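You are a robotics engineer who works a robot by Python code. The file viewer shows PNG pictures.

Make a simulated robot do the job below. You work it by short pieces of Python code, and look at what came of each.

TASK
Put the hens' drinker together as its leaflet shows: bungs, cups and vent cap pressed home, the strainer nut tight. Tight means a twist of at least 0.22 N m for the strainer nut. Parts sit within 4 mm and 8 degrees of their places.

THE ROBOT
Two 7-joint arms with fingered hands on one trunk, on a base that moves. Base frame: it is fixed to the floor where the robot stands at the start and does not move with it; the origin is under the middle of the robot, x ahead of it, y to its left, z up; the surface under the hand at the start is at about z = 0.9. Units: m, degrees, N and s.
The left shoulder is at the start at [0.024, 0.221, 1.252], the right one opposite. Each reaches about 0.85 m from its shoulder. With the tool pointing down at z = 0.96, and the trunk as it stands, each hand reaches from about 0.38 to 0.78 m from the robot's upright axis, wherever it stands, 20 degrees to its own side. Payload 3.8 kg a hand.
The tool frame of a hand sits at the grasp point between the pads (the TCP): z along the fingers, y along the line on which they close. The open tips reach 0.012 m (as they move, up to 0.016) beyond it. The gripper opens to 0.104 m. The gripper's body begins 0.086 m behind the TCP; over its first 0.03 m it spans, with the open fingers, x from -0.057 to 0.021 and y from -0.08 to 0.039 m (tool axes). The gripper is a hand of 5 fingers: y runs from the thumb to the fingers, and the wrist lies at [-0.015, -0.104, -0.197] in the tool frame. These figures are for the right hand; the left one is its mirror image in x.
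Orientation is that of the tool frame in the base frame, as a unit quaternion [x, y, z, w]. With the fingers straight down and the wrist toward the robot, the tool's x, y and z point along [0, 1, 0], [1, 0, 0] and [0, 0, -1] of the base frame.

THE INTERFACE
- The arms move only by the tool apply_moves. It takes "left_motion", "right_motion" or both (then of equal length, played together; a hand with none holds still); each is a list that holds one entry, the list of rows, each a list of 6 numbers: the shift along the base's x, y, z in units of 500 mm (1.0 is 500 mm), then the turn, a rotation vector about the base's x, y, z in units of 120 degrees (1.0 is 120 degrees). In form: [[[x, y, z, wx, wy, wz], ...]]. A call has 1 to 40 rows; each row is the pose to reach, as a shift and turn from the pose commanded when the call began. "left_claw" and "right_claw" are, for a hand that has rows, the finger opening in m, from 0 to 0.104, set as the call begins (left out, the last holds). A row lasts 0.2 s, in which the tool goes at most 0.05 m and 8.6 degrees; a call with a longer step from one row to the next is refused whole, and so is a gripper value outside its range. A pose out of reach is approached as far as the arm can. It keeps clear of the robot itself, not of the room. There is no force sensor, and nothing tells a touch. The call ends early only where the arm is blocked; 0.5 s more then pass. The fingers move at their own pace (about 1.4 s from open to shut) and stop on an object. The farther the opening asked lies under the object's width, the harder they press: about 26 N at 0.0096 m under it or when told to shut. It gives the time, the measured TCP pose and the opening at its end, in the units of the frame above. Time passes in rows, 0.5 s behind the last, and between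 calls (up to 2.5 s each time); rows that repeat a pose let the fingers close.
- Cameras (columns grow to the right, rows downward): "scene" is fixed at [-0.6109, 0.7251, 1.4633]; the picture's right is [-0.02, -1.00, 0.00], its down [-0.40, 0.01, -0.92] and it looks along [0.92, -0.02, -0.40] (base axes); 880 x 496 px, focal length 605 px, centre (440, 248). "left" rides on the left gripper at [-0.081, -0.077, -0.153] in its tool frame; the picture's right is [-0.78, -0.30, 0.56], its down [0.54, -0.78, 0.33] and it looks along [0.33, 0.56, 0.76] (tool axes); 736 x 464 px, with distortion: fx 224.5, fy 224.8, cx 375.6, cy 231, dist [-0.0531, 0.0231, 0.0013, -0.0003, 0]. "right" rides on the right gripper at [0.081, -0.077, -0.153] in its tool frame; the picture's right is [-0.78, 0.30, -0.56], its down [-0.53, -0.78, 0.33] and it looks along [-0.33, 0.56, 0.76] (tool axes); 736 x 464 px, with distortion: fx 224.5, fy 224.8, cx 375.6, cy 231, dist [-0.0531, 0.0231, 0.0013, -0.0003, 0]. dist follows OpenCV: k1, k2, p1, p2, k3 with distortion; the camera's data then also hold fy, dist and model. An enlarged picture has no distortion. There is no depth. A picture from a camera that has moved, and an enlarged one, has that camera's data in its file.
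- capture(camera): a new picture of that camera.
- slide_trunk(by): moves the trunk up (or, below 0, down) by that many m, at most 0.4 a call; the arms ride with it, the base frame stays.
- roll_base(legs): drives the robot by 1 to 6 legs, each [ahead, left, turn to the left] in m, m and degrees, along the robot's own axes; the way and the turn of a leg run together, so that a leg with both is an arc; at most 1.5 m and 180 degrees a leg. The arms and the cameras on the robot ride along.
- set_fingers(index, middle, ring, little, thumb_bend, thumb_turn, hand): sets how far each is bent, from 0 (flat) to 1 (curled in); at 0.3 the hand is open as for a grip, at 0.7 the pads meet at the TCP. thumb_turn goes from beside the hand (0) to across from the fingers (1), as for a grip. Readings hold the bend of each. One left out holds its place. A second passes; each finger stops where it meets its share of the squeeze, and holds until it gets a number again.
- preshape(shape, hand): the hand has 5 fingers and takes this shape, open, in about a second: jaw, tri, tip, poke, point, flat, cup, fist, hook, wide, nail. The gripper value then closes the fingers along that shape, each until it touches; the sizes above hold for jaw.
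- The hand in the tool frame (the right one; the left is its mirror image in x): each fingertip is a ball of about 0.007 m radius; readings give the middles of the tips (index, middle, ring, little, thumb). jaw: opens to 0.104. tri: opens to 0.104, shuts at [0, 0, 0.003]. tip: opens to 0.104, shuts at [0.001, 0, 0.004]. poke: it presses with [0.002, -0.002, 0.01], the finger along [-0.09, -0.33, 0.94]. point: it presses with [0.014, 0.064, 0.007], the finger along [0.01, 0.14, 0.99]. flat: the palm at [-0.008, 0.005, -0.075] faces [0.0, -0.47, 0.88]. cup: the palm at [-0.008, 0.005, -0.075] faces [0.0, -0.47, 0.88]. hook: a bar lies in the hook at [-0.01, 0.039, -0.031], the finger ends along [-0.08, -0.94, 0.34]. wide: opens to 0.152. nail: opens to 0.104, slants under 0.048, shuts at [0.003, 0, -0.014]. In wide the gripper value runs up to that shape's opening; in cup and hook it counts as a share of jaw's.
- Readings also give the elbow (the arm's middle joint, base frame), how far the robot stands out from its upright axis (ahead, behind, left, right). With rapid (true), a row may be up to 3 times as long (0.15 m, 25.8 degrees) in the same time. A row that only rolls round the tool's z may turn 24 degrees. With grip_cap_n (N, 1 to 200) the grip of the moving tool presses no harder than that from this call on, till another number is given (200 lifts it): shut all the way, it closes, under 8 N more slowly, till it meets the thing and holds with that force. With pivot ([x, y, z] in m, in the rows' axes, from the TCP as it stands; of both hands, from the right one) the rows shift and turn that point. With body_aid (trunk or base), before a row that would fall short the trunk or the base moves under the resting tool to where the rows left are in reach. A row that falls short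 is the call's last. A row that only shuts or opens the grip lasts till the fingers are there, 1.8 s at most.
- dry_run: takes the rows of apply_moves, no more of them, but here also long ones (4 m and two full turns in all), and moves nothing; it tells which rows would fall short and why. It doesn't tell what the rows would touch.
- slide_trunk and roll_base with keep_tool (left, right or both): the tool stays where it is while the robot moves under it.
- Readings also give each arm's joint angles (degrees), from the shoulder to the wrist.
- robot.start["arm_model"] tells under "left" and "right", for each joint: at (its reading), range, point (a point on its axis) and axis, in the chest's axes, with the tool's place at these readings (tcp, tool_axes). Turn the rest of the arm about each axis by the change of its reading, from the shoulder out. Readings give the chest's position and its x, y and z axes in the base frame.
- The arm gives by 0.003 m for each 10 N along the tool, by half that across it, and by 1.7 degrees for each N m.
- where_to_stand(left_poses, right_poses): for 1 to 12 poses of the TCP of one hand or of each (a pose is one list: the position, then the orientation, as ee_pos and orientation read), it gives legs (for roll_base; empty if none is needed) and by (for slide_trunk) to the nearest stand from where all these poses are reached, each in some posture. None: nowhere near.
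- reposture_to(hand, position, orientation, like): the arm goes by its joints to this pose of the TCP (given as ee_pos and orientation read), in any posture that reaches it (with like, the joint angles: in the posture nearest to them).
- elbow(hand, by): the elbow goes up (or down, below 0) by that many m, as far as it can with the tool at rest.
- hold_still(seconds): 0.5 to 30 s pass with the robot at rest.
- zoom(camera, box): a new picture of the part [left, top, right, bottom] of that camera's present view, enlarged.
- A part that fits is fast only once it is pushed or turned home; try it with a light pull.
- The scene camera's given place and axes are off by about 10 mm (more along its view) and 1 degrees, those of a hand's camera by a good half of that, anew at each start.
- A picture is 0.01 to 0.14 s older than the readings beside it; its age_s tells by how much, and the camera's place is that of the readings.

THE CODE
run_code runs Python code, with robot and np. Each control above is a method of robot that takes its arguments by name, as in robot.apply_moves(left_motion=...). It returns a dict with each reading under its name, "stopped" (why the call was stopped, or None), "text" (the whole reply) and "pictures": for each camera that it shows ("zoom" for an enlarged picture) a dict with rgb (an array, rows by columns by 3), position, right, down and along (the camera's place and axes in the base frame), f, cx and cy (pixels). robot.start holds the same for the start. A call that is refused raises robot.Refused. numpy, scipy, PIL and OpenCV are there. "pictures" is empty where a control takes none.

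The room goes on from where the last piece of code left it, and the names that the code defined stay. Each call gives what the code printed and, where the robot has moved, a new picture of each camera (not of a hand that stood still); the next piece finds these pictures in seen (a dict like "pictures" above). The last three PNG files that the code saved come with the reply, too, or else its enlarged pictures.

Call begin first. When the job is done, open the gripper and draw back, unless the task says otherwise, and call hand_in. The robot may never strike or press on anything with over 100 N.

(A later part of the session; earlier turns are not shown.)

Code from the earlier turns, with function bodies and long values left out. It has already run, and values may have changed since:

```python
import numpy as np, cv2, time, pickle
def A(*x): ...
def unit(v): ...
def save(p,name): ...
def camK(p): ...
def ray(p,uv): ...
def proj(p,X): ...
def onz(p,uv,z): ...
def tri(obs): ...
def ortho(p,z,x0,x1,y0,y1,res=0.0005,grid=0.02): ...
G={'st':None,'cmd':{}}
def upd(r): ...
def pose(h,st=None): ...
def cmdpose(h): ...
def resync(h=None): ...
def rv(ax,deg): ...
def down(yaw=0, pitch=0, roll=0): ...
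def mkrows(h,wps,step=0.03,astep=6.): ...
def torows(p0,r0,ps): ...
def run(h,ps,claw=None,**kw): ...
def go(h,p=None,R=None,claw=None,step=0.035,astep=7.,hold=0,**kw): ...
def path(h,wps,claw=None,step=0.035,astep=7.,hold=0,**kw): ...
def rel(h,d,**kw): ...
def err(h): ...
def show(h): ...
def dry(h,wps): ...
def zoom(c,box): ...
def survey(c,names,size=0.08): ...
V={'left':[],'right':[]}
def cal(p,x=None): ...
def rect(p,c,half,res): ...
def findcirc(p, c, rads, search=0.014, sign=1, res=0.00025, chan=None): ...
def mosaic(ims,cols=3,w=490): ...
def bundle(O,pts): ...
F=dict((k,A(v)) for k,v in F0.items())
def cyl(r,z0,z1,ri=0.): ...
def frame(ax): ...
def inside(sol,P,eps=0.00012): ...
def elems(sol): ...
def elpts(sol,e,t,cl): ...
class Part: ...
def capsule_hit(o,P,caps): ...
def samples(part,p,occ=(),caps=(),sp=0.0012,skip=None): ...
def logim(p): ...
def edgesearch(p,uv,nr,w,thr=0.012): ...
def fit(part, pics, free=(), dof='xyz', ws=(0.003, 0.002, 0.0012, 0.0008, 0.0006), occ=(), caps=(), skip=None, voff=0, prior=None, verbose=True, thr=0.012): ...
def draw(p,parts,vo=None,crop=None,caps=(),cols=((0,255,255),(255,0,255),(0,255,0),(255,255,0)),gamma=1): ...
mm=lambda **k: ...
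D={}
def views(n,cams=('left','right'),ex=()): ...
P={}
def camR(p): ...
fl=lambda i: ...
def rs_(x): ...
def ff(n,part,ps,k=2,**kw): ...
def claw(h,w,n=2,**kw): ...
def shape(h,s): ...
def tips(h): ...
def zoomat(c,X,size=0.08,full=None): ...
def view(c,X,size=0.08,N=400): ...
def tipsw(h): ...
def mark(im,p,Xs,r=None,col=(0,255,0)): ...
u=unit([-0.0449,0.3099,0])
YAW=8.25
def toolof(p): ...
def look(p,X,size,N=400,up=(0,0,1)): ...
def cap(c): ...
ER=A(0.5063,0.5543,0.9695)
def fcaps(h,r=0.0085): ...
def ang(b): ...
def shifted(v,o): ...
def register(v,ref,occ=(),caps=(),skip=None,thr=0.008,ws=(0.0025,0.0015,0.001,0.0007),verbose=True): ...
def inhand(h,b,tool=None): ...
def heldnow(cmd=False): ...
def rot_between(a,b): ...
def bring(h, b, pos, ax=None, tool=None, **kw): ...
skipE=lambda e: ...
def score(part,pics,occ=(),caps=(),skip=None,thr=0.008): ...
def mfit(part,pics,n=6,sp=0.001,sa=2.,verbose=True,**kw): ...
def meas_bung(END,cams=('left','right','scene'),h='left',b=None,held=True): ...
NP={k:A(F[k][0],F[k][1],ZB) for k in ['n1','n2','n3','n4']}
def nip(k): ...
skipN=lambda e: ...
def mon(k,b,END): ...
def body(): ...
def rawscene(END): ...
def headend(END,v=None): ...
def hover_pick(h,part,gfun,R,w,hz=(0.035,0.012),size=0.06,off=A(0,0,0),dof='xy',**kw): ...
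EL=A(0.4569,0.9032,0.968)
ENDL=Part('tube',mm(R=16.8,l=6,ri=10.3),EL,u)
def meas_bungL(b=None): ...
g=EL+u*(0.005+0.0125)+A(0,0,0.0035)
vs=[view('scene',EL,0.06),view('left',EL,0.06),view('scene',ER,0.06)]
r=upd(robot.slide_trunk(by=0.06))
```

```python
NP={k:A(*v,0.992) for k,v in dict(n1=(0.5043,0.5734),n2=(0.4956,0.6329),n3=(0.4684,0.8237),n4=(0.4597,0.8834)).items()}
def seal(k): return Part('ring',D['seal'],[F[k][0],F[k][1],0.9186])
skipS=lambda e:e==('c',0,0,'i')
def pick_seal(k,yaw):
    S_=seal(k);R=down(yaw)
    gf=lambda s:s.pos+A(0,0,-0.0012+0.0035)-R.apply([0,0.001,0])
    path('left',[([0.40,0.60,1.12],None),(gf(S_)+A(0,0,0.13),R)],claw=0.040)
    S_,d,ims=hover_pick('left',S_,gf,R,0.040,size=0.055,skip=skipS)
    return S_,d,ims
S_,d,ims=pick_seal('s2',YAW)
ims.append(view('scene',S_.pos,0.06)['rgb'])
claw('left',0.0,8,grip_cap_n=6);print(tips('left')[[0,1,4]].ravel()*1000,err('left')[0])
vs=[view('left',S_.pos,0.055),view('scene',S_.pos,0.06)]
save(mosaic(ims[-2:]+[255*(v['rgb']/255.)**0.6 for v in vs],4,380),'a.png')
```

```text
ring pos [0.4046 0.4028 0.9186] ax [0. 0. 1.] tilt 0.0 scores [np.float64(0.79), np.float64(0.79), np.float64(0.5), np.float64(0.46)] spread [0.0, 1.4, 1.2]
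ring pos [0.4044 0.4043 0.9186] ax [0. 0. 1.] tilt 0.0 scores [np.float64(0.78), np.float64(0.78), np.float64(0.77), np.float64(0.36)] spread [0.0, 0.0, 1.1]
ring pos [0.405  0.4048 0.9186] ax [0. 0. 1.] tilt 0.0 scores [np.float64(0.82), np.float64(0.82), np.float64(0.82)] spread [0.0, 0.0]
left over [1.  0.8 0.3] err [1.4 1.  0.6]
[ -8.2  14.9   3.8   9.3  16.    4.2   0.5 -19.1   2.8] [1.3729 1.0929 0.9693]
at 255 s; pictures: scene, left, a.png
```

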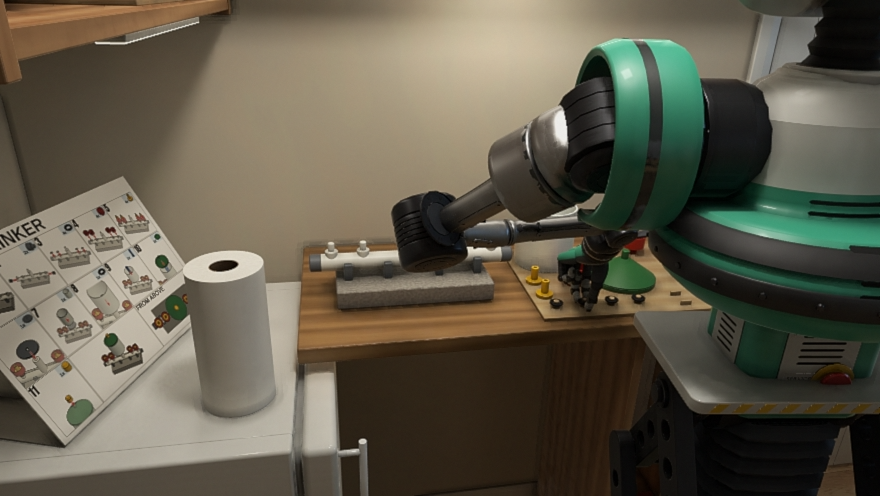

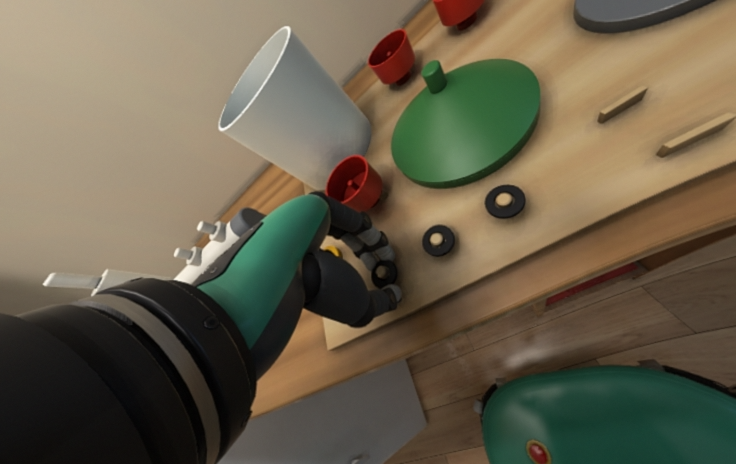

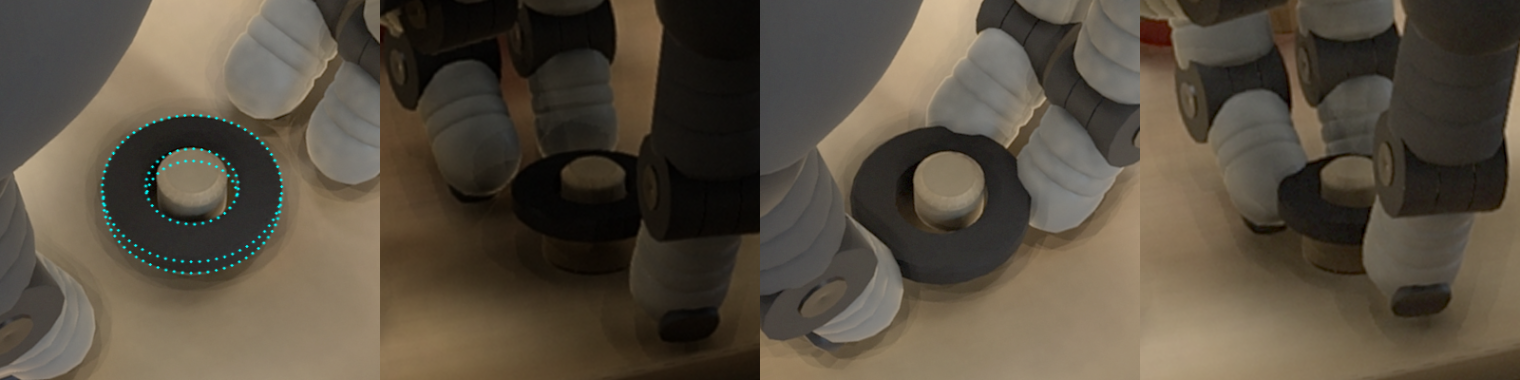

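```python
show('left')
v=view('left',S_.pos,0.055);s_=mfit(S_,[v],n=3,dof='xy',caps=fcaps('left',0.007),skip=skipS);inhand('left',s_,v['tool'])
rel('left',[0,0,0.024],step=0.004)
rel('left',[0,0,0.15],step=0.03);show('left')
def elbow_up(h,zmin):
    e=G['st'][h+'_elbow'][2]
    if e<zmin-0.01:
        c=cmdpose(h);r=upd(robot.elbow(hand=h,by=float(zmin-e)));resync(h)
elbow_up('left',1.28);show('left')
def meas_on(ref,dz,size=0.07,cams=('left','scene'),skipP=None,skipR=skipN,reg=True,h='left',n=4,capr=0.0075,dof='xyzt',extra=(),voff=0.0002):
    b=heldnow();X=(b.pos+A(0,0,dz)+ref.pos+A(0,0,0.008))/2;cp=fcaps(h,capr)
    vs=[view(c,X,size,480) for c in cams]
    if reg: vs=[register(v,ref,occ=[b]+list(extra),caps=cp,skip=skipR) for v in vs]
    b=mfit(b,vs,n=n,dof=dof,voff=voff,caps=cp,skip=skipP,occ=[ref]+list(extra))
    inhand(h,b);print('  offset mm',((b.pos-ref.pos)*1000).round(2),'tilt',(np.degrees(b.ax[:2])).round(1),'lag',err(h)[0].round(1))
    G['ims']=[draw(v,[b,ref],gamma=0.6) for v in vs];G['vs']=vs
    return b
T=NP['n4']
path('left',[([0.40,0.60,1.13],None),([0.41,0.85,1.13],None),(T+A(0,0,0.12),down(YAW))])
bring('left',heldnow(),T+A(0,0,0.016+0.003+0.012),step=0.02);show('left')
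b=meas_on(nip('n4'),0,skipP=skipS);save(mosaic(G['ims'],2,480),'a.png')
```

```text
left pos [0.4033 0.4022 0.9206] err mm [1.4 1.1 1. ] deg [-0.   0.2 -0.1] w 0.018 elb [0.1717, 0.7035, 1.1472] q [41.2, 43.2, -75.1, 118.6, 13.0, -82.2, 82.5]
ring pos [0.4034 0.4046 0.9186] ax [0. 0. 1.] tilt 0.0 scores [np.float64(0.69), np.float64(0.65), np.float64(0.4)] spread [0.2, 1.4]
left pos [0.4006 0.4015 1.0958] err mm [-1.3  0.4  2.2] deg [ 0.  -0.2 -0.1] w 0.0164 elb [0.2099, 0.7062, 1.1932] q [55.5, 43.0, -60.9, 132.3, 34.6, -103.7, 76.9]
left pos [0.401  0.4023 1.0947] err mm [0. 0. 0.] deg [0. 0. 0.] w 0.0174 elb [0.2264, 0.7257, 1.2826] q [81.2, 48.5, -85.4, 132.1, 46.4, -92.7, 89.8]
left pos [0.4589 0.8818 1.0236] err mm [ 0.3 -1.3 -1.1] deg [ 0.   0.  -0.1] w 0.0175 elb [0.0426, 0.8163, 1.3065] q [68.9, 90.3, -83.6, 84.0, 90.2, -37.7, 2.6]
  reg left [ 1.22 -0.44  0.11] n 76 med 0.07 inl 0.84
  reg scene [-0.25  0.43 -0.32] n 113 med 0.20 inl 0.52
ring pos [0.46   0.8829 1.0218] ax [-0.004  0.052  0.999] tilt 3.0 scores [np.float64(0.72), np.float64(0.71), np.float64(0.48), np.float64(0.41)] spread [0.0, 1.0, 1.6]
  offset mm [ 0.28 -0.53 29.77] tilt [-0.2  3. ] lag [ 0.3 -1.3 -1.1]
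at 264 s; pictures: scene, left, a.png
```

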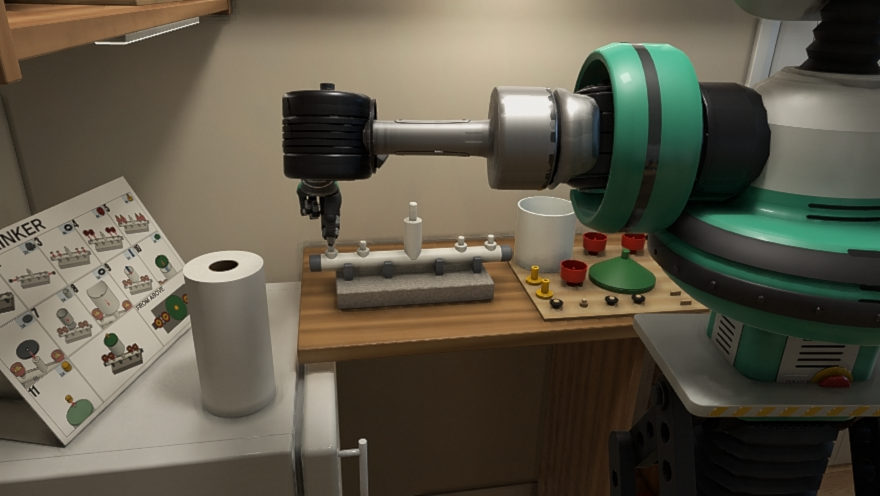

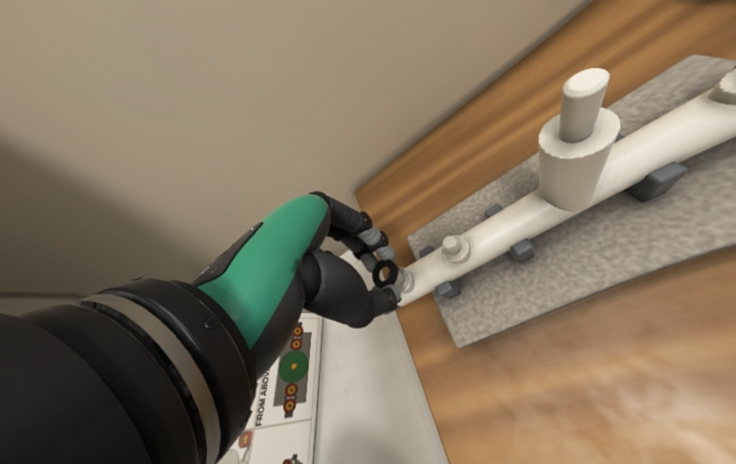

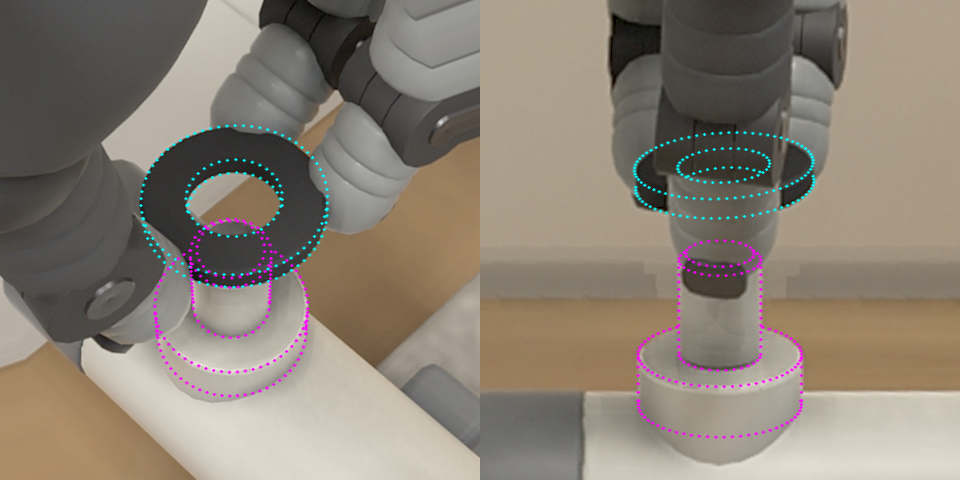

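```python
bring('left',b,T+A(0,0,0.016+0.003+0.003),[0,0,1],step=0.004)
b=meas_on(nip('n4'),0,skipP=skipS);ims=list(G['ims'])
o=b.pos-T
if np.hypot(*o[:2])<0.0012:
    rel('left',[-o[0]*0.7,-o[1]*0.7,-0.001],step=0.002)
    rel('left',[0,0,-(o[2]-0.001-0.008)],step=0.002,hold=1)
    b=meas_on(nip('n4'),0,skipP=skipS,reg=False,voff=0.0006);ims+=G['ims']
save(mosaic(ims,4,380),'a.png')
```

```text
reg left [-0.93 -1.58 -0.53] n 79 med 0.12 inl 0.72
  reg scene [-0.26  0.41 -0.32] n 97 med 0.19 inl 0.53
ring pos [0.4608 0.8826 1.0134] ax [ 0.02  -0.016  1.   ] tilt 1.5 scores [np.float64(0.69), np.float64(0.42), np.float64(0.34), np.float64(0.29)] spread [1.7, 2.3, 2.7]
  offset mm [ 1.11 -0.76 21.4 ] tilt [ 1.2 -0.9] lag [ 2.5 -0.4  0.6]
at 265 s; pictures: scene, left, a.png
```

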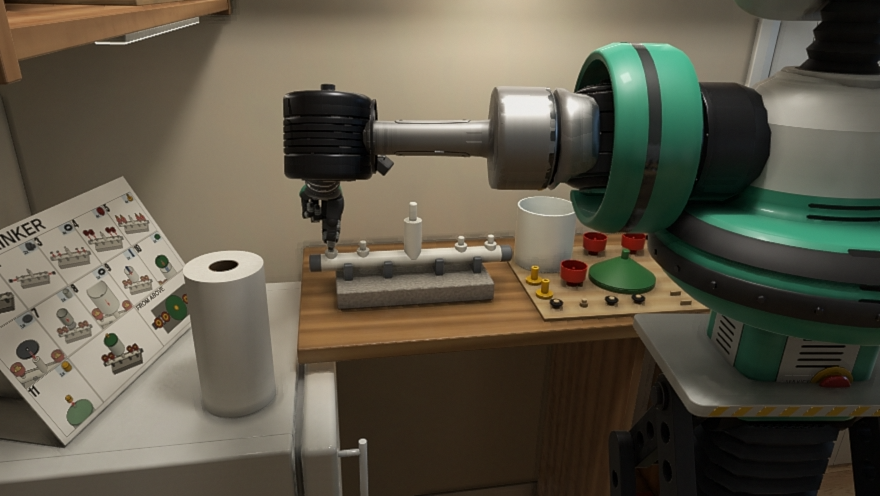

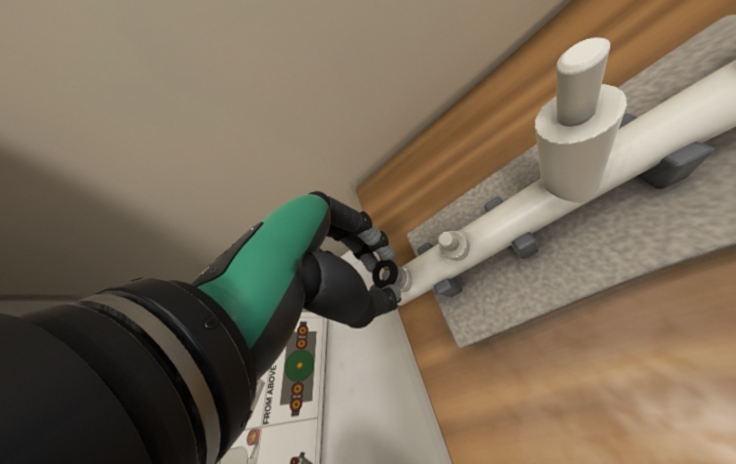

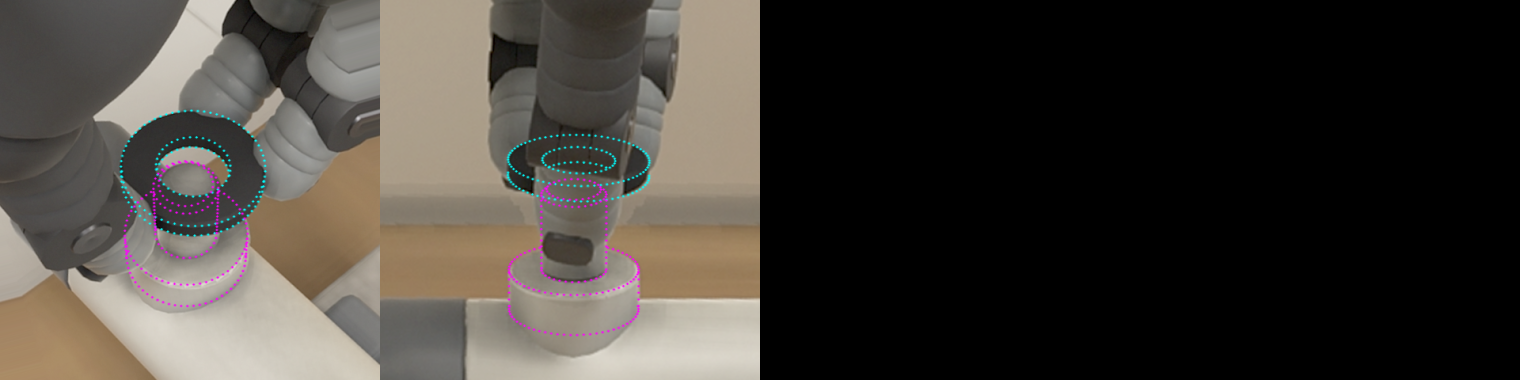

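```python
def align(ref,zoff,tol=0.0007,it=5,gain=0.9,**kw):
    h=G['held'][0];b=None
    for i in range(it):
        b=meas_on(ref,**kw);o=b.pos-ref.pos
        if np.hypot(*o[:2])<tol: return b,True
        rel(h,[-o[0]*gain,-o[1]*gain,np.clip(zoff-o[2],-0.003,0.003)*0.7],step=0.002,hold=1)
    return b,False
o=b.pos-T;rel('left',[-o[0],-o[1],0],hold=1)
b,ok=align(nip('n4'),0.021,dz=0,skipP=skipS);ims=list(G['ims'])
if ok:
    o=b.pos-T
    rel('left',[0,0,-(o[2]-0.009)],step=0.002,hold=1)
    b=meas_on(nip('n4'),0,skipP=skipS,reg=False,voff=0.0006);ims+=G['ims']
save(mosaic(ims,4,380),'a.png')
```

```text
reg left [-0.73 -0.88  0.36] n 78 med 0.13 inl 0.67
  reg scene [-0.27  0.35 -0.31] n 95 med 0.21 inl 0.48
ring pos [0.4594 0.884  1.0144] ax [ 0.012 -0.021  1.   ] tilt 1.4 scores [np.float64(0.7), np.float64(0.69), np.float64(0.69), np.float64(0.41)] spread [0.0, 0.1, 1.3]
  offset mm [-0.3   0.57 22.39] tilt [ 0.7 -1.2] lag [2.9 0.6 0.5]
ring pos [0.4593 0.8824 1.0023] ax [-0.039 -0.102  0.994] tilt 6.3 scores [np.float64(0.65), np.float64(0.57), np.float64(0.55), np.float64(0.46)] spread [2.8, 2.8, 3.2]
  offset mm [-0.36 -1.02 10.28] tilt [-2.2 -5.9] lag [ 1.8 -1.  -0. ]
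at 268 s; pictures: scene, left, a.png
```

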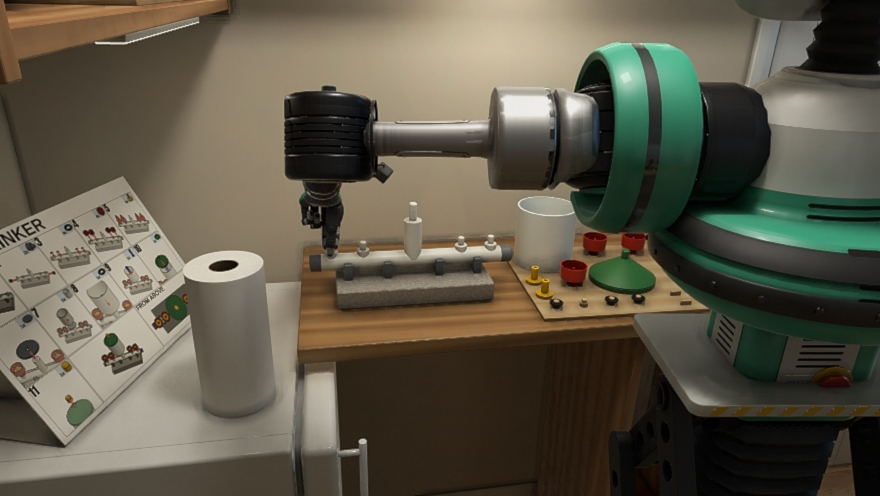

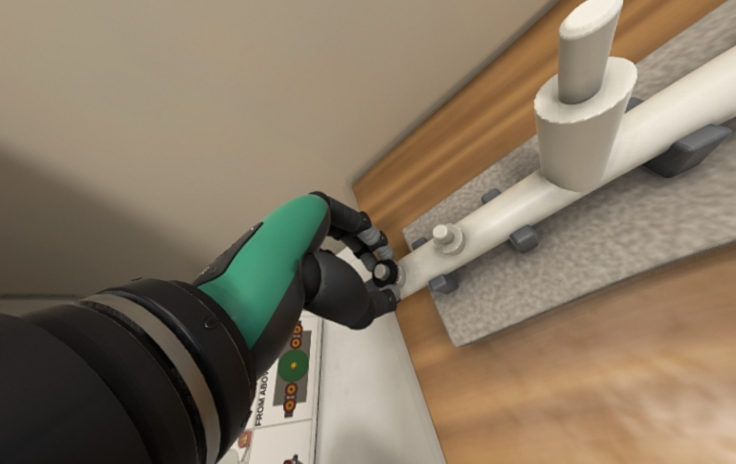

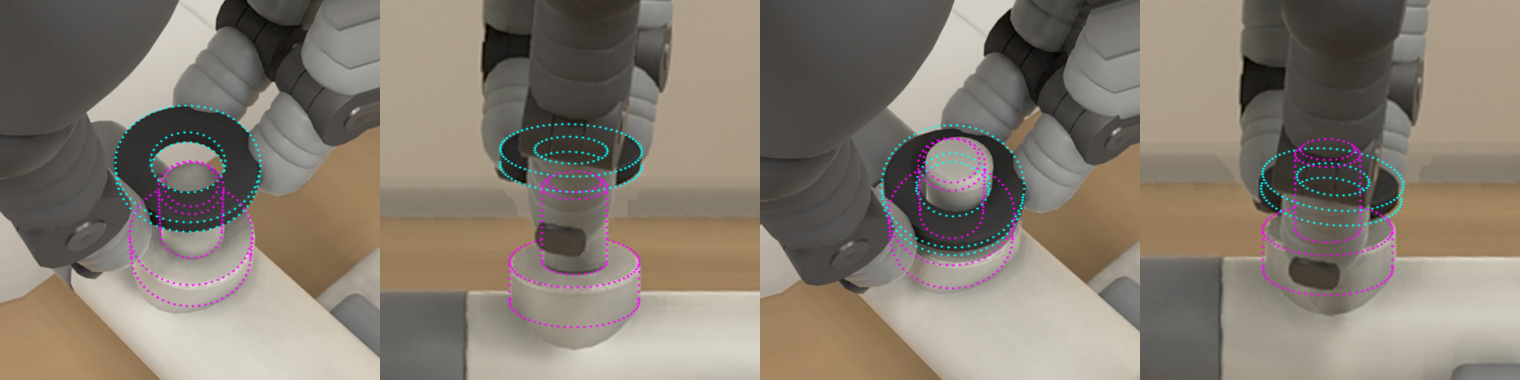

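```python
def finish_seal(k,dz):
    rel('left',[0,0,-dz],step=0.002);claw('left',0.040,4);rel('left',[0,0,0.03],step=0.006);rel('left',[0,0,0.09],step=0.03)
    return [255*(view(c,NP[k]+A(0,0,0.005),0.05)['rgb']/255.)**0.7 for c in ('left','scene')]
ims=finish_seal('n4',0.0045)
def get_seal(k,yaw):
    S_=seal(k);R=down(yaw)
    gf=lambda s:s.pos+A(0,0,-0.0012+0.0035)-R.apply([0,0.001,0])
    p=cmdpose('left')[0]
    path('left',[([0.41,p[1],1.13],None),([0.40,0.60,1.13],None),(gf(S_)+A(0,0,0.15),R)],claw=0.040)
    elbow_up('left',1.30)
    S_,d,im=hover_pick('left',S_,gf,R,0.040,size=0.055,skip=skipS)
    if np.linalg.norm(d[:2])>0.0012: rel('left',[d[0],d[1],0],hold=1)
    claw('left',0.0,8,grip_cap_n=6);print(tips('left')[[0,1,4]].ravel()*1000,err('left')[0]);show('left')
    rel('left',[0,0,0.024],step=0.004,hold=1)
    v=view('left',S_.pos+A(0,0,0.024),0.055);S_.pos[2]+=0.024
    s_=mfit(S_,[v],n=4,dof='xyt',caps=fcaps('left',0.007),skip=skipS);inhand('left',s_,v['tool'])
    return draw(v,s_,gamma=0.6)
ims.append(get_seal('s3',YAW));save(mosaic(ims,3,400),'a.png')
```

```text
ring pos [0.4117 0.3486 0.9186] ax [0. 0. 1.] tilt 0.0 scores [np.float64(0.77), np.float64(0.77), np.float64(0.45), np.float64(0.45)] spread [0.0, 1.4, 1.4]
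ring pos [0.4126 0.3481 0.9186] ax [0. 0. 1.] tilt 0.0 scores [np.float64(0.8), np.float64(0.8), np.float64(0.8), np.float64(0.8)] spread [0.0, 0.0, 0.0]
ring pos [0.411  0.3464 0.9186] ax [0. 0. 1.] tilt 0.0 scores [np.float64(0.64), np.float64(0.64), np.float64(0.4)] spread [0.0, 1.4]
left over [-0.6 -0.5  0.6] err [-4.1 -0.8 -2. ]
[ -9.9  14.3   3.7   7.5  14.6   4.1   0.1 -19.3   3.1] [-3.8487 -0.7759 -1.9963]
left pos [0.4092 0.3469 0.9199] err mm [-3.8 -0.8 -2. ] deg [-0.   0.  -0.4] w 0.0168 elb [0.2662, 0.653, 1.2304] q [75.5, 31.6, -108.4, 113.5, 28.8, -79.1, 105.6]
ring pos [0.408  0.347  0.9426] ax [0.042 0.062 0.997] tilt 4.3 scores [np.float64(0.74), np.float64(0.74), np.float64(0.3), np.float64(0.25)] spread [0.0, 2.6, 3.5]
at 287 s; pictures: scene, left, a.png
```

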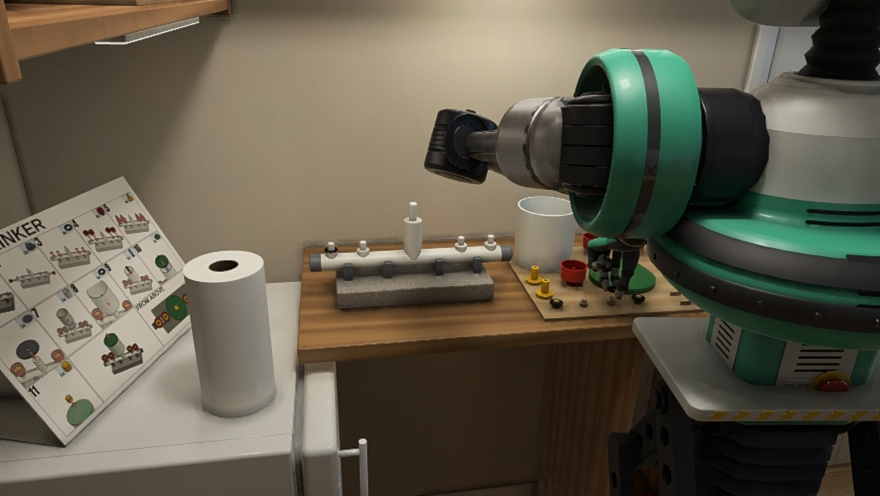

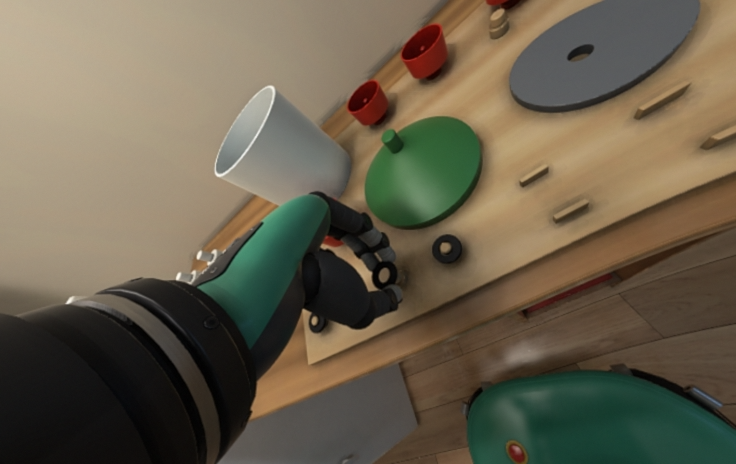

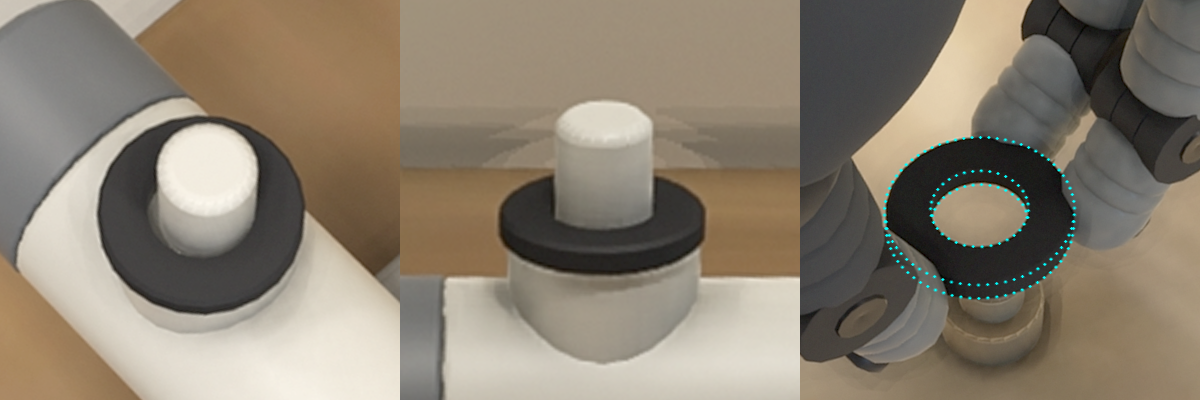

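```python
_mfit=mfit
def mfit(part,pics,n=6,verbose=True,**kw):
    f=_mfit(part,pics,n=n,verbose=False,**kw)
    if verbose: print(f,'tilt %.1f score %.2f'%(f.tilt(),f.score))
    return f
def put_seal(k,yaw=YAW):
    T=NP[k];p=cmdpose('left')[0]
    wp=[([p[0],p[1],1.10],None),([0.40,min(0.60,T[1]),1.13],None),([0.41,T[1],1.13],None),(T+A(0,0,0.12),down(yaw))]
    path('left',wp);elbow_up('left',1.29)
    bring('left',heldnow(),T+A(0,0,0.016+0.003+0.012),step=0.02);show('left')
    b=meas_on(nip(k),0,skipP=skipS)
    bring('left',b,T+A(0,0,0.016+0.003+0.003),[0,0,1] if b.tilt()>2.5 else None,step=0.004)
    b,ok=align(nip(k),0.021,dz=0,skipP=skipS);ims=list(G['ims'])
    if ok and b.score>0.55:
        o=b.pos-T
        rel('left',[0,0,-(o[2]-0.009)],step=0.002,hold=1)
        b=meas_on(nip(k),0,skipP=skipS,reg=False,voff=0.0006);ims+=[255*(v['rgb']/255.)**0.6 for v in G['vs']]
    return b,ims
b,ims=put_seal('n3');save(mosaic(ims,4,380),'a.png')
```

```text
left pos [0.4672 0.8231 1.0239] err mm [-2.1 -2.  -1.4] deg [-0.  -0.  -0.4] w 0.0182 elb [0.0399, 0.8178, 1.2967] q [78.4, 90.7, -90.8, 94.8, 77.9, -40.8, 18.3]
  reg left [-0.67 -1.19 -0.8 ] n 77 med 0.09 inl 0.77
  reg scene [-0.27  0.38 -0.4 ] n 117 med 0.18 inl 0.56
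ring pos [0.4661 0.8252 1.0215] ax [0.001 0.027 1.   ] tilt 1.6 score 0.74
  offset mm [-2.31  1.54 29.54] tilt [0.  1.6] lag [-2.1 -2.  -1.4]
  reg left [0.12 0.67 1.14] n 71 med 0.10 inl 0.70
  reg scene [-0.29  0.25 -0.44] n 94 med 0.15 inl 0.61
ring pos [0.4678 0.8238 1.0136] ax [0.004 0.025 1.   ] tilt 1.5 score 0.74
  offset mm [-0.62  0.15 21.55] tilt [0.2 1.4] lag [-2.8 -0.7 -2.9]
ring pos [0.4689 0.8238 1.0018] ax [-0.008  0.016  1.   ] tilt 1.0 score 0.83
  offset mm [0.48 0.08 9.83] tilt [-0.5  0.9] lag [-2.4 -1.5 -1.4]
at 297 s; pictures: scene, left, a.png
```

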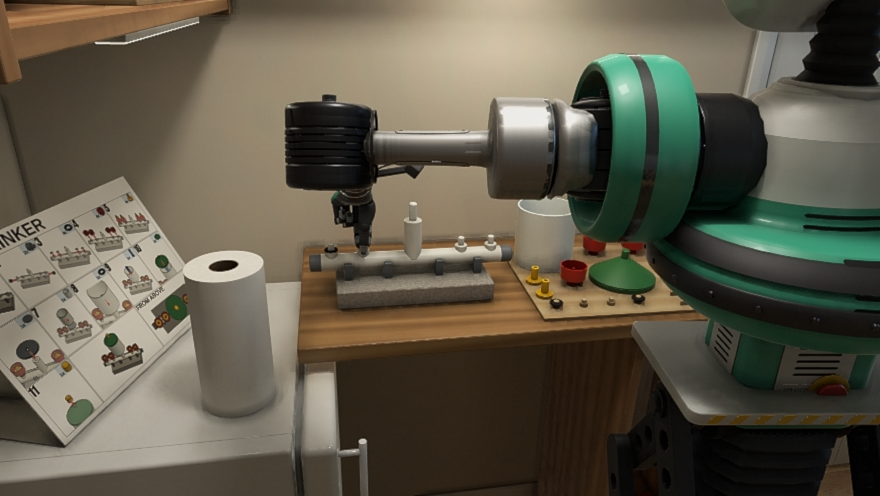

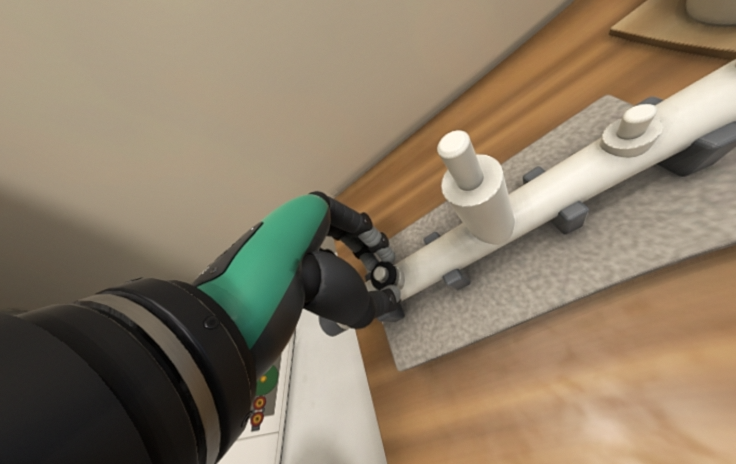

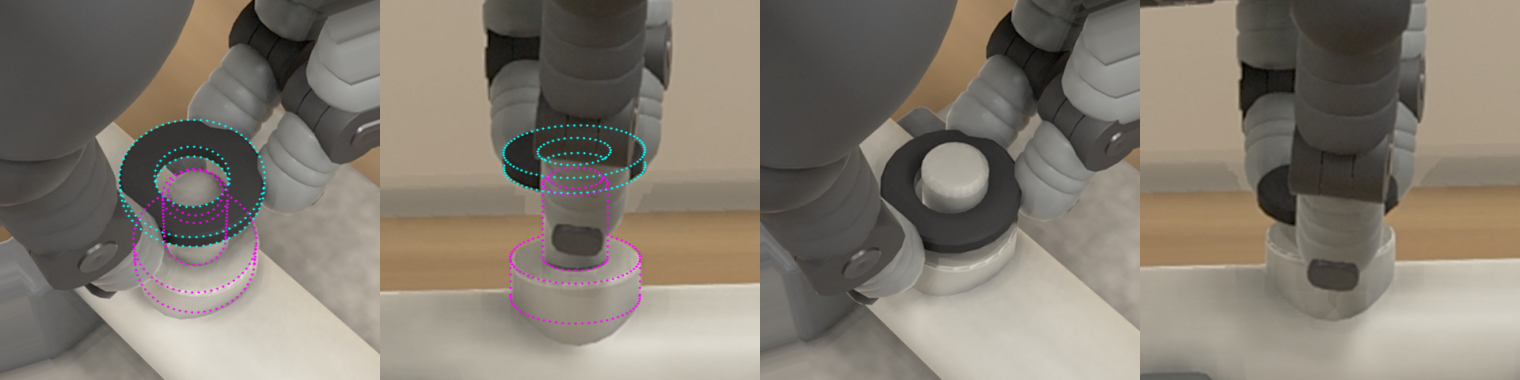

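```python
ims=finish_seal('n3',0.0045)
def trunk_to(z):
    c=G['st']['chest position'][2]
    if abs(z-c)>0.012: upd(robot.slide_trunk(by=float(z-c)));resync()
print(G['st']['chest position']);trunk_to(1.32)
ims.append(get_seal('s4',YAW))
b,im2=put_seal('n2');save(mosaic(ims+im2,4,380),'a.png')
```

```text
[-0.0245, 0.3046, 1.304]
ring pos [0.4182 0.2921 0.9186] ax [0. 0. 1.] tilt 0.0 score 0.77
ring pos [0.4166 0.2935 0.9186] ax [0. 0. 1.] tilt 0.0 score 0.76
ring pos [0.4183 0.2939 0.9186] ax [0. 0. 1.] tilt 0.0 score 0.81
left over [ 0.3  1.1 -3.1] err [ 0.4 -0.7  3.6]
[ -8.3  14.5   3.7   9.6  15.5   4.    0.  -18.    3.2] [ 0.3035 -0.1244  2.4877]
left pos [0.4166 0.2933 0.9226] err mm [ 0.3 -0.1  2.5] deg [ 0.2 -0.3  0.3] w 0.0165 elb [0.2835, 0.5978, 1.2338] q [74.2, 20.1, -108.2, 104.0, 30.8, -80.6, 107.9]
ring pos [0.4184 0.2954 0.9426] ax [ 0.046 -0.007  0.999] tilt 2.7 score 0.75
left pos [0.495  0.6333 1.0279] err mm [-0.2 -0.4  1.4] deg [ 0.1 -0.1  0.3] w 0.0185 elb [0.1173, 0.7999, 1.3024] q [77.1, 74.7, -91.6, 110.5, 49.3, -54.2, 59.0]
  reg left [-0.43 -0.26 -0.12] n 108 med 0.08 inl 0.81
  reg scene [-0.42  0.11 -0.74] n 142 med 0.13 inl 0.72
ring pos [0.4956 0.6334 1.0259] ax [0.022 0.016 1.   ] tilt 1.6 score 0.72
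  offset mm [-0.04  0.5  33.9 ] tilt [1.3 0.9] lag [-0.2 -0.4  1.4]
  reg left [ 0.14 -0.19  0.37] n 71 med 0.10 inl 0.66
  reg scene [-0.46  0.22 -0.89] n 95 med 0.17 inl 0.56
ring pos [0.496  0.6336 1.0135] ax [0.022 0.003 1.   ] tilt 1.3 score 0.70
  offset mm [ 0.44  0.65 21.47] tilt [1.3 0.2] lag [ 0.1 -0.3  1.3]
  reg left [-0.86 -1.01 -0.67] n 71 med 0.11 inl 0.72
  reg scene [-0.25  0.04 -0.41] n 96 med 0.19 inl 0.53
ring pos [0.4954 0.6323 1.0129] ax [ 0.01  -0.016  1.   ] tilt 1.1 score 0.71
  offset mm [-0.22 -0.61 20.9 ] tilt [ 0.6 -0.9] lag [-0.  -1.6  2.1]
ring pos [0.4962 0.6324 1.0018] ax [0.004 0.057 0.998] tilt 3.3 score 0.67
  offset mm [ 0.64 -0.49  9.75] tilt [0.2 3.3] lag [ 3.3 -1.7  0.6]
at 327 s; pictures: scene, right, left, a.png
```

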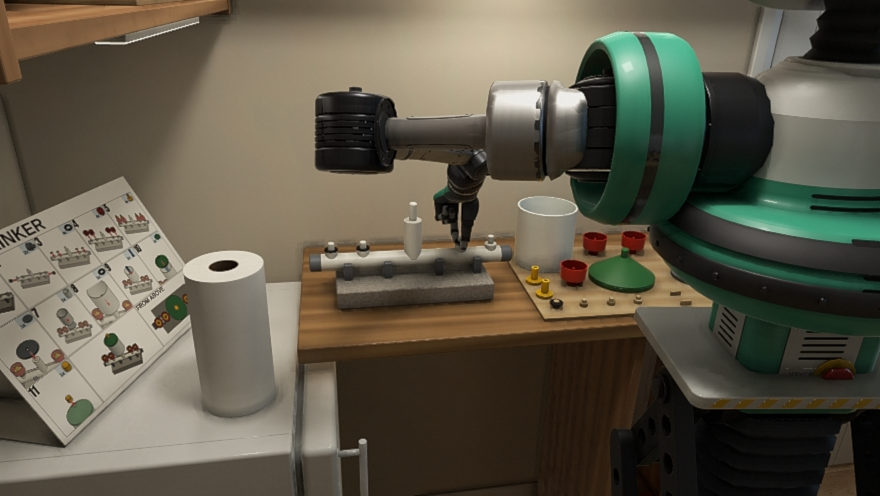

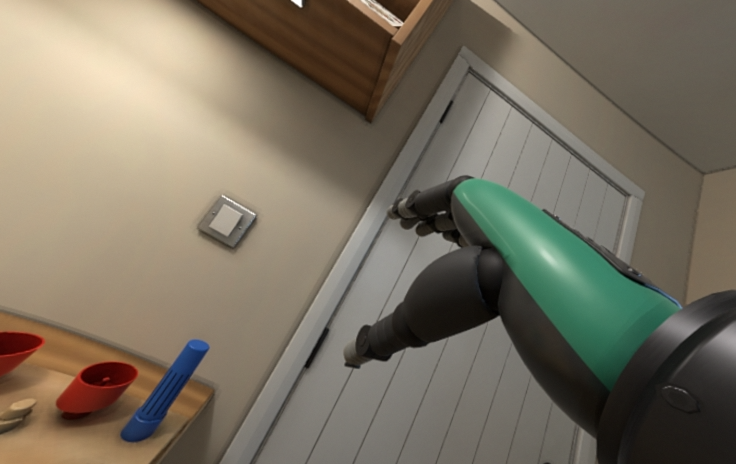

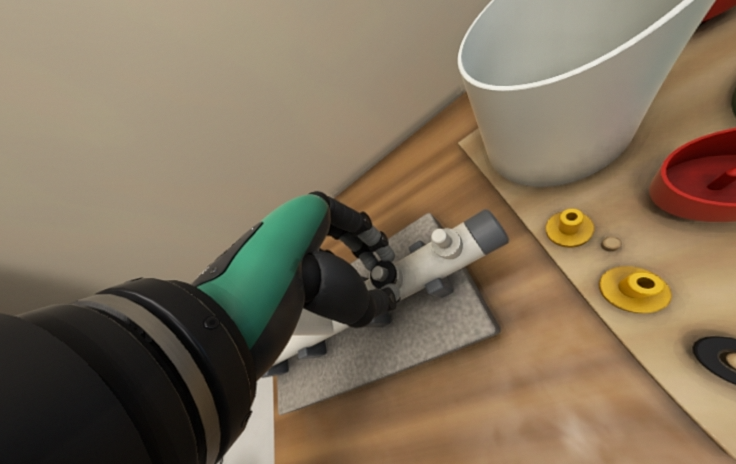

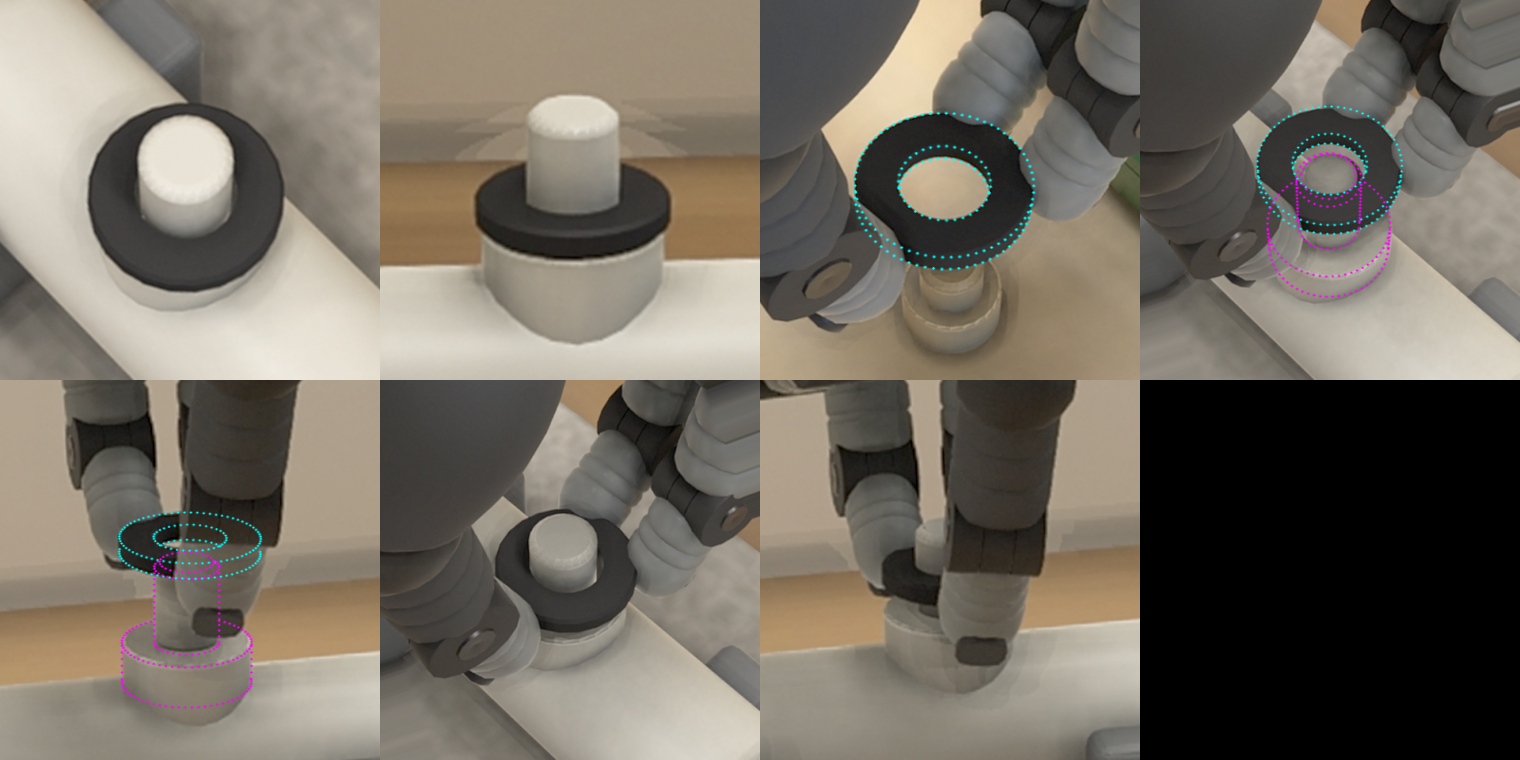

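```python
ims=finish_seal('n2',0.0045)
trunk_to(1.32)
ims.append(get_seal('s1',-45))
b,im2=put_seal('n1');save(mosaic(ims+im2,4,380),'a.png')
```

```text
ring pos [0.396  0.4561 0.9186] ax [0. 0. 1.] tilt 0.0 score 0.81
ring pos [0.3991 0.457  0.9186] ax [0. 0. 1.] tilt 0.0 score 0.83
ring pos [0.3959 0.4567 0.9186] ax [0. 0. 1.] tilt 0.0 score 0.80
left over [-1.8 -0.2  0.6] err [ 1.8 -0.7  1.1]
[ -8.9  16.2   4.    9.2  15.2   4.4  -0.5 -17.8   2.9] [ 1.5463 -2.1027  1.9574]
left pos [0.3966 0.4567 0.9213] err mm [ 1.5 -2.1  2. ] deg [-0.1 -0.1  0.3] w 0.0179 elb [0.1519, 0.7773, 1.2616] q [66.7, 64.6, -100.4, 115.9, 49.7, -31.1, 23.5]
ring pos [0.3949 0.4576 0.9426] ax [-0.013 -0.057  0.998] tilt 3.4 score 0.80
left pos [0.5052 0.5753 1.0213] err mm [ 2.6 -0.2 -0.4] deg [ 0.4 -0.1  0.1] w 0.0174 elb [0.1523, 0.7851, 1.2916] q [74.1, 66.2, -89.6, 110.3, 44.1, -59.7, 66.2]
  reg left [-0.45 -0.43 -0.18] n 86 med 0.07 inl 0.85
  reg scene [-0.51 -0.07 -0.85] n 117 med 0.12 inl 0.74
ring pos [0.5037 0.5742 1.0206] ax [0.04  0.025 0.999] tilt 2.7 score 0.69
  offset mm [-0.65  0.81 28.59] tilt [2.3 1.4] lag [ 2.6 -0.2 -0.4]
  reg left [-0.31 -1.36 -0.51] n 72 med 0.10 inl 0.71
  reg scene [-0.42 -0.01 -0.86] n 100 med 0.16 inl 0.59
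ring pos [0.5044 0.5727 1.0147] ax [-0.003 -0.     1.   ] tilt 0.2 score 0.70
  offset mm [ 0.08 -0.67 22.72] tilt [-0.2 -0. ] lag [ 1.7 -0.9  0.3]
ring pos [0.5031 0.5739 1.0025] ax [0.005 0.008 1.   ] tilt 0.6 score 0.75
  offset mm [-1.16  0.47 10.47] tilt [0.3 0.5] lag [0.2 0.1 0.6]
at 351 s; pictures: scene, left, a.png
```

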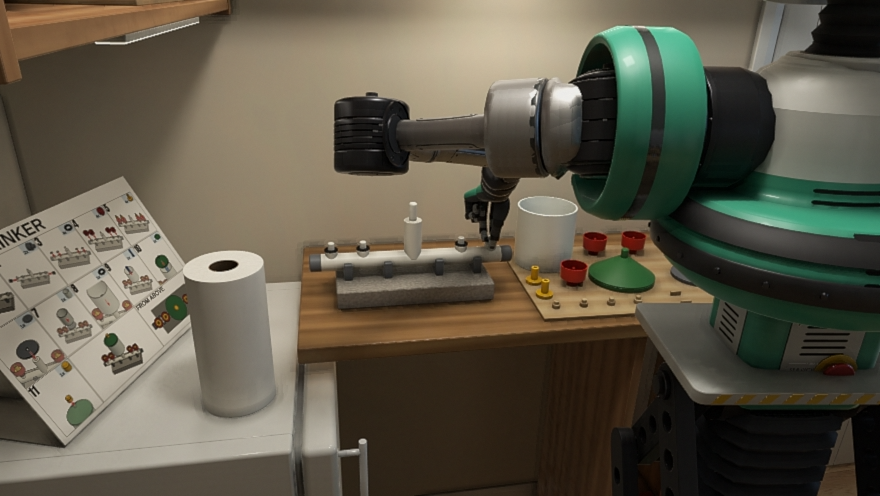

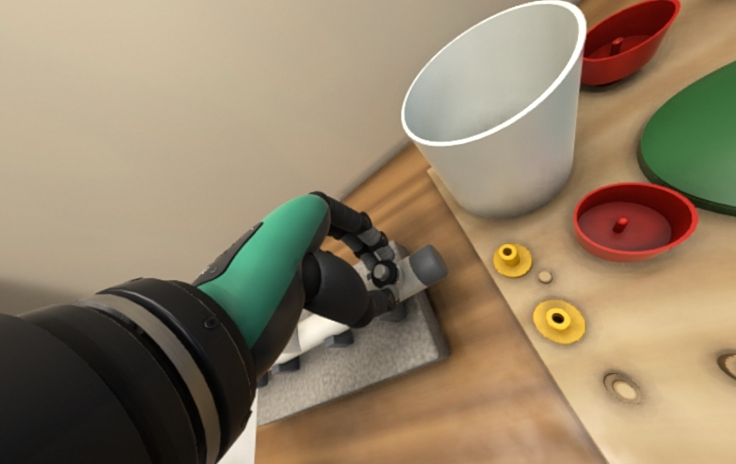

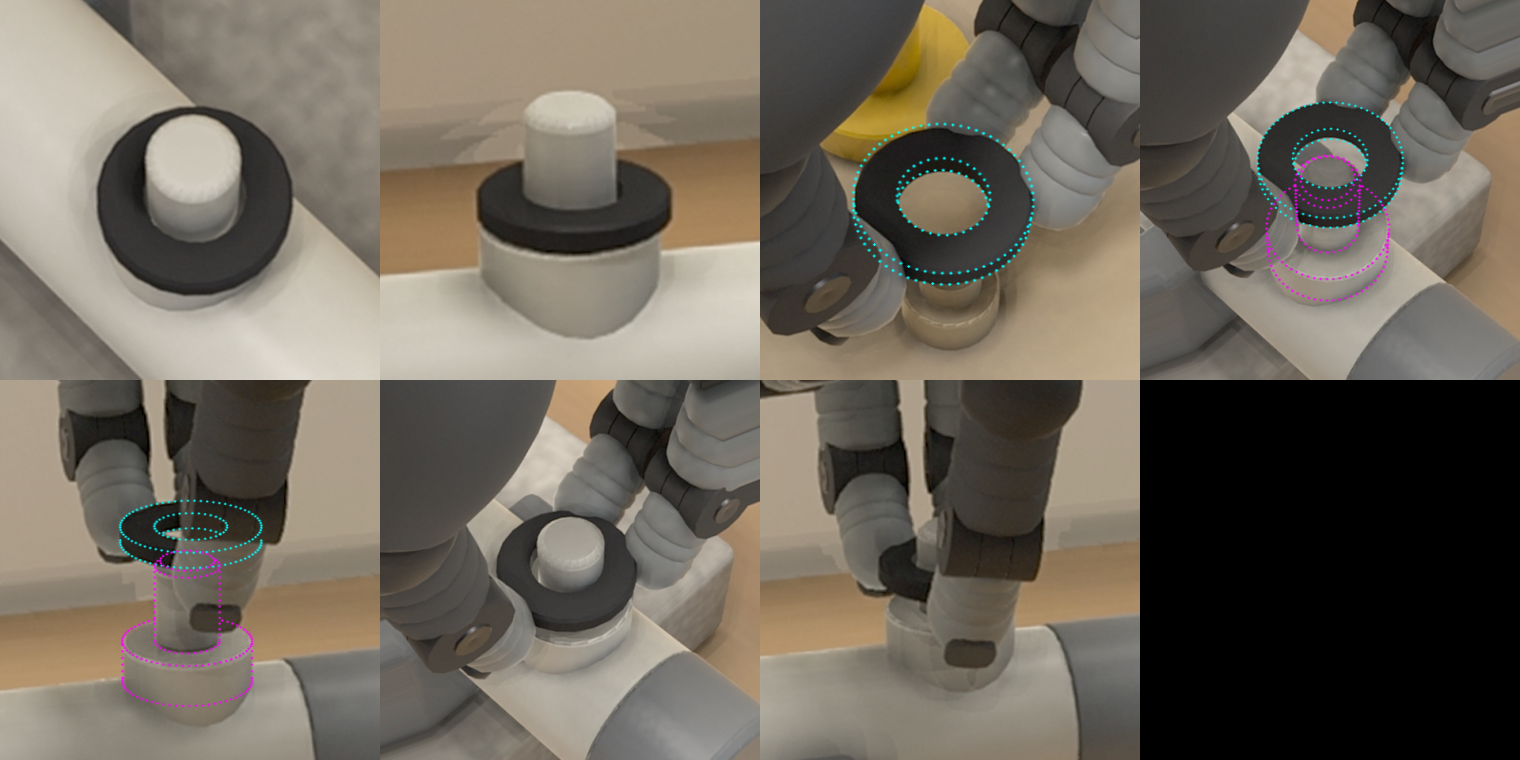

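```python
ims=finish_seal('n1',0.005)
ER=A(0.5072,0.5536,0.968)
CUP={k:Part('cup',D['cup'],[F[k][0],F[k][1],0.9078]) for k in ['cupA','cupB','cupC','cupD']}
gc=CUP['cupA'].pos+A(0,0,0.044-0.012+0.0035)
for y in (70,80): print(dry('left',[([0.47,0.42,1.12],down(y)),(gc,None)]).split('\n')[0])
go('left',[0.47,0.42,1.12],down(78),claw=0.070);show('left')
go('left',gc+A(0,0,0.115),None,hold=1);show('left')
ims.append(view('scene',gc+A(0,0,0.06),0.3)['rgb']);save(mosaic(ims,3,400),'a.png')
```

```text
every row is in reach
every row is in reach
left pos [0.4718 0.42   1.1223] err mm [1.8 0.  2.3] deg [0.5 0.1 0.4] w 0.0706 elb [0.2935, 0.6134, 1.3468] q [95.1, 23.3, -97.4, 92.9, 72.9, -115.6, 143.9]
left pos [0.4952 0.4026 1.0585] err mm [ 0.8 -0.4  0.2] deg [0.5 0.1 0.5] w 0.0706 elb [0.3006, 0.5776, 1.3415] q [94.1, 15.8, -107.0, 82.6, 73.9, -105.2, 143.9]
at 360 s; pictures: scene, left, a.png
```

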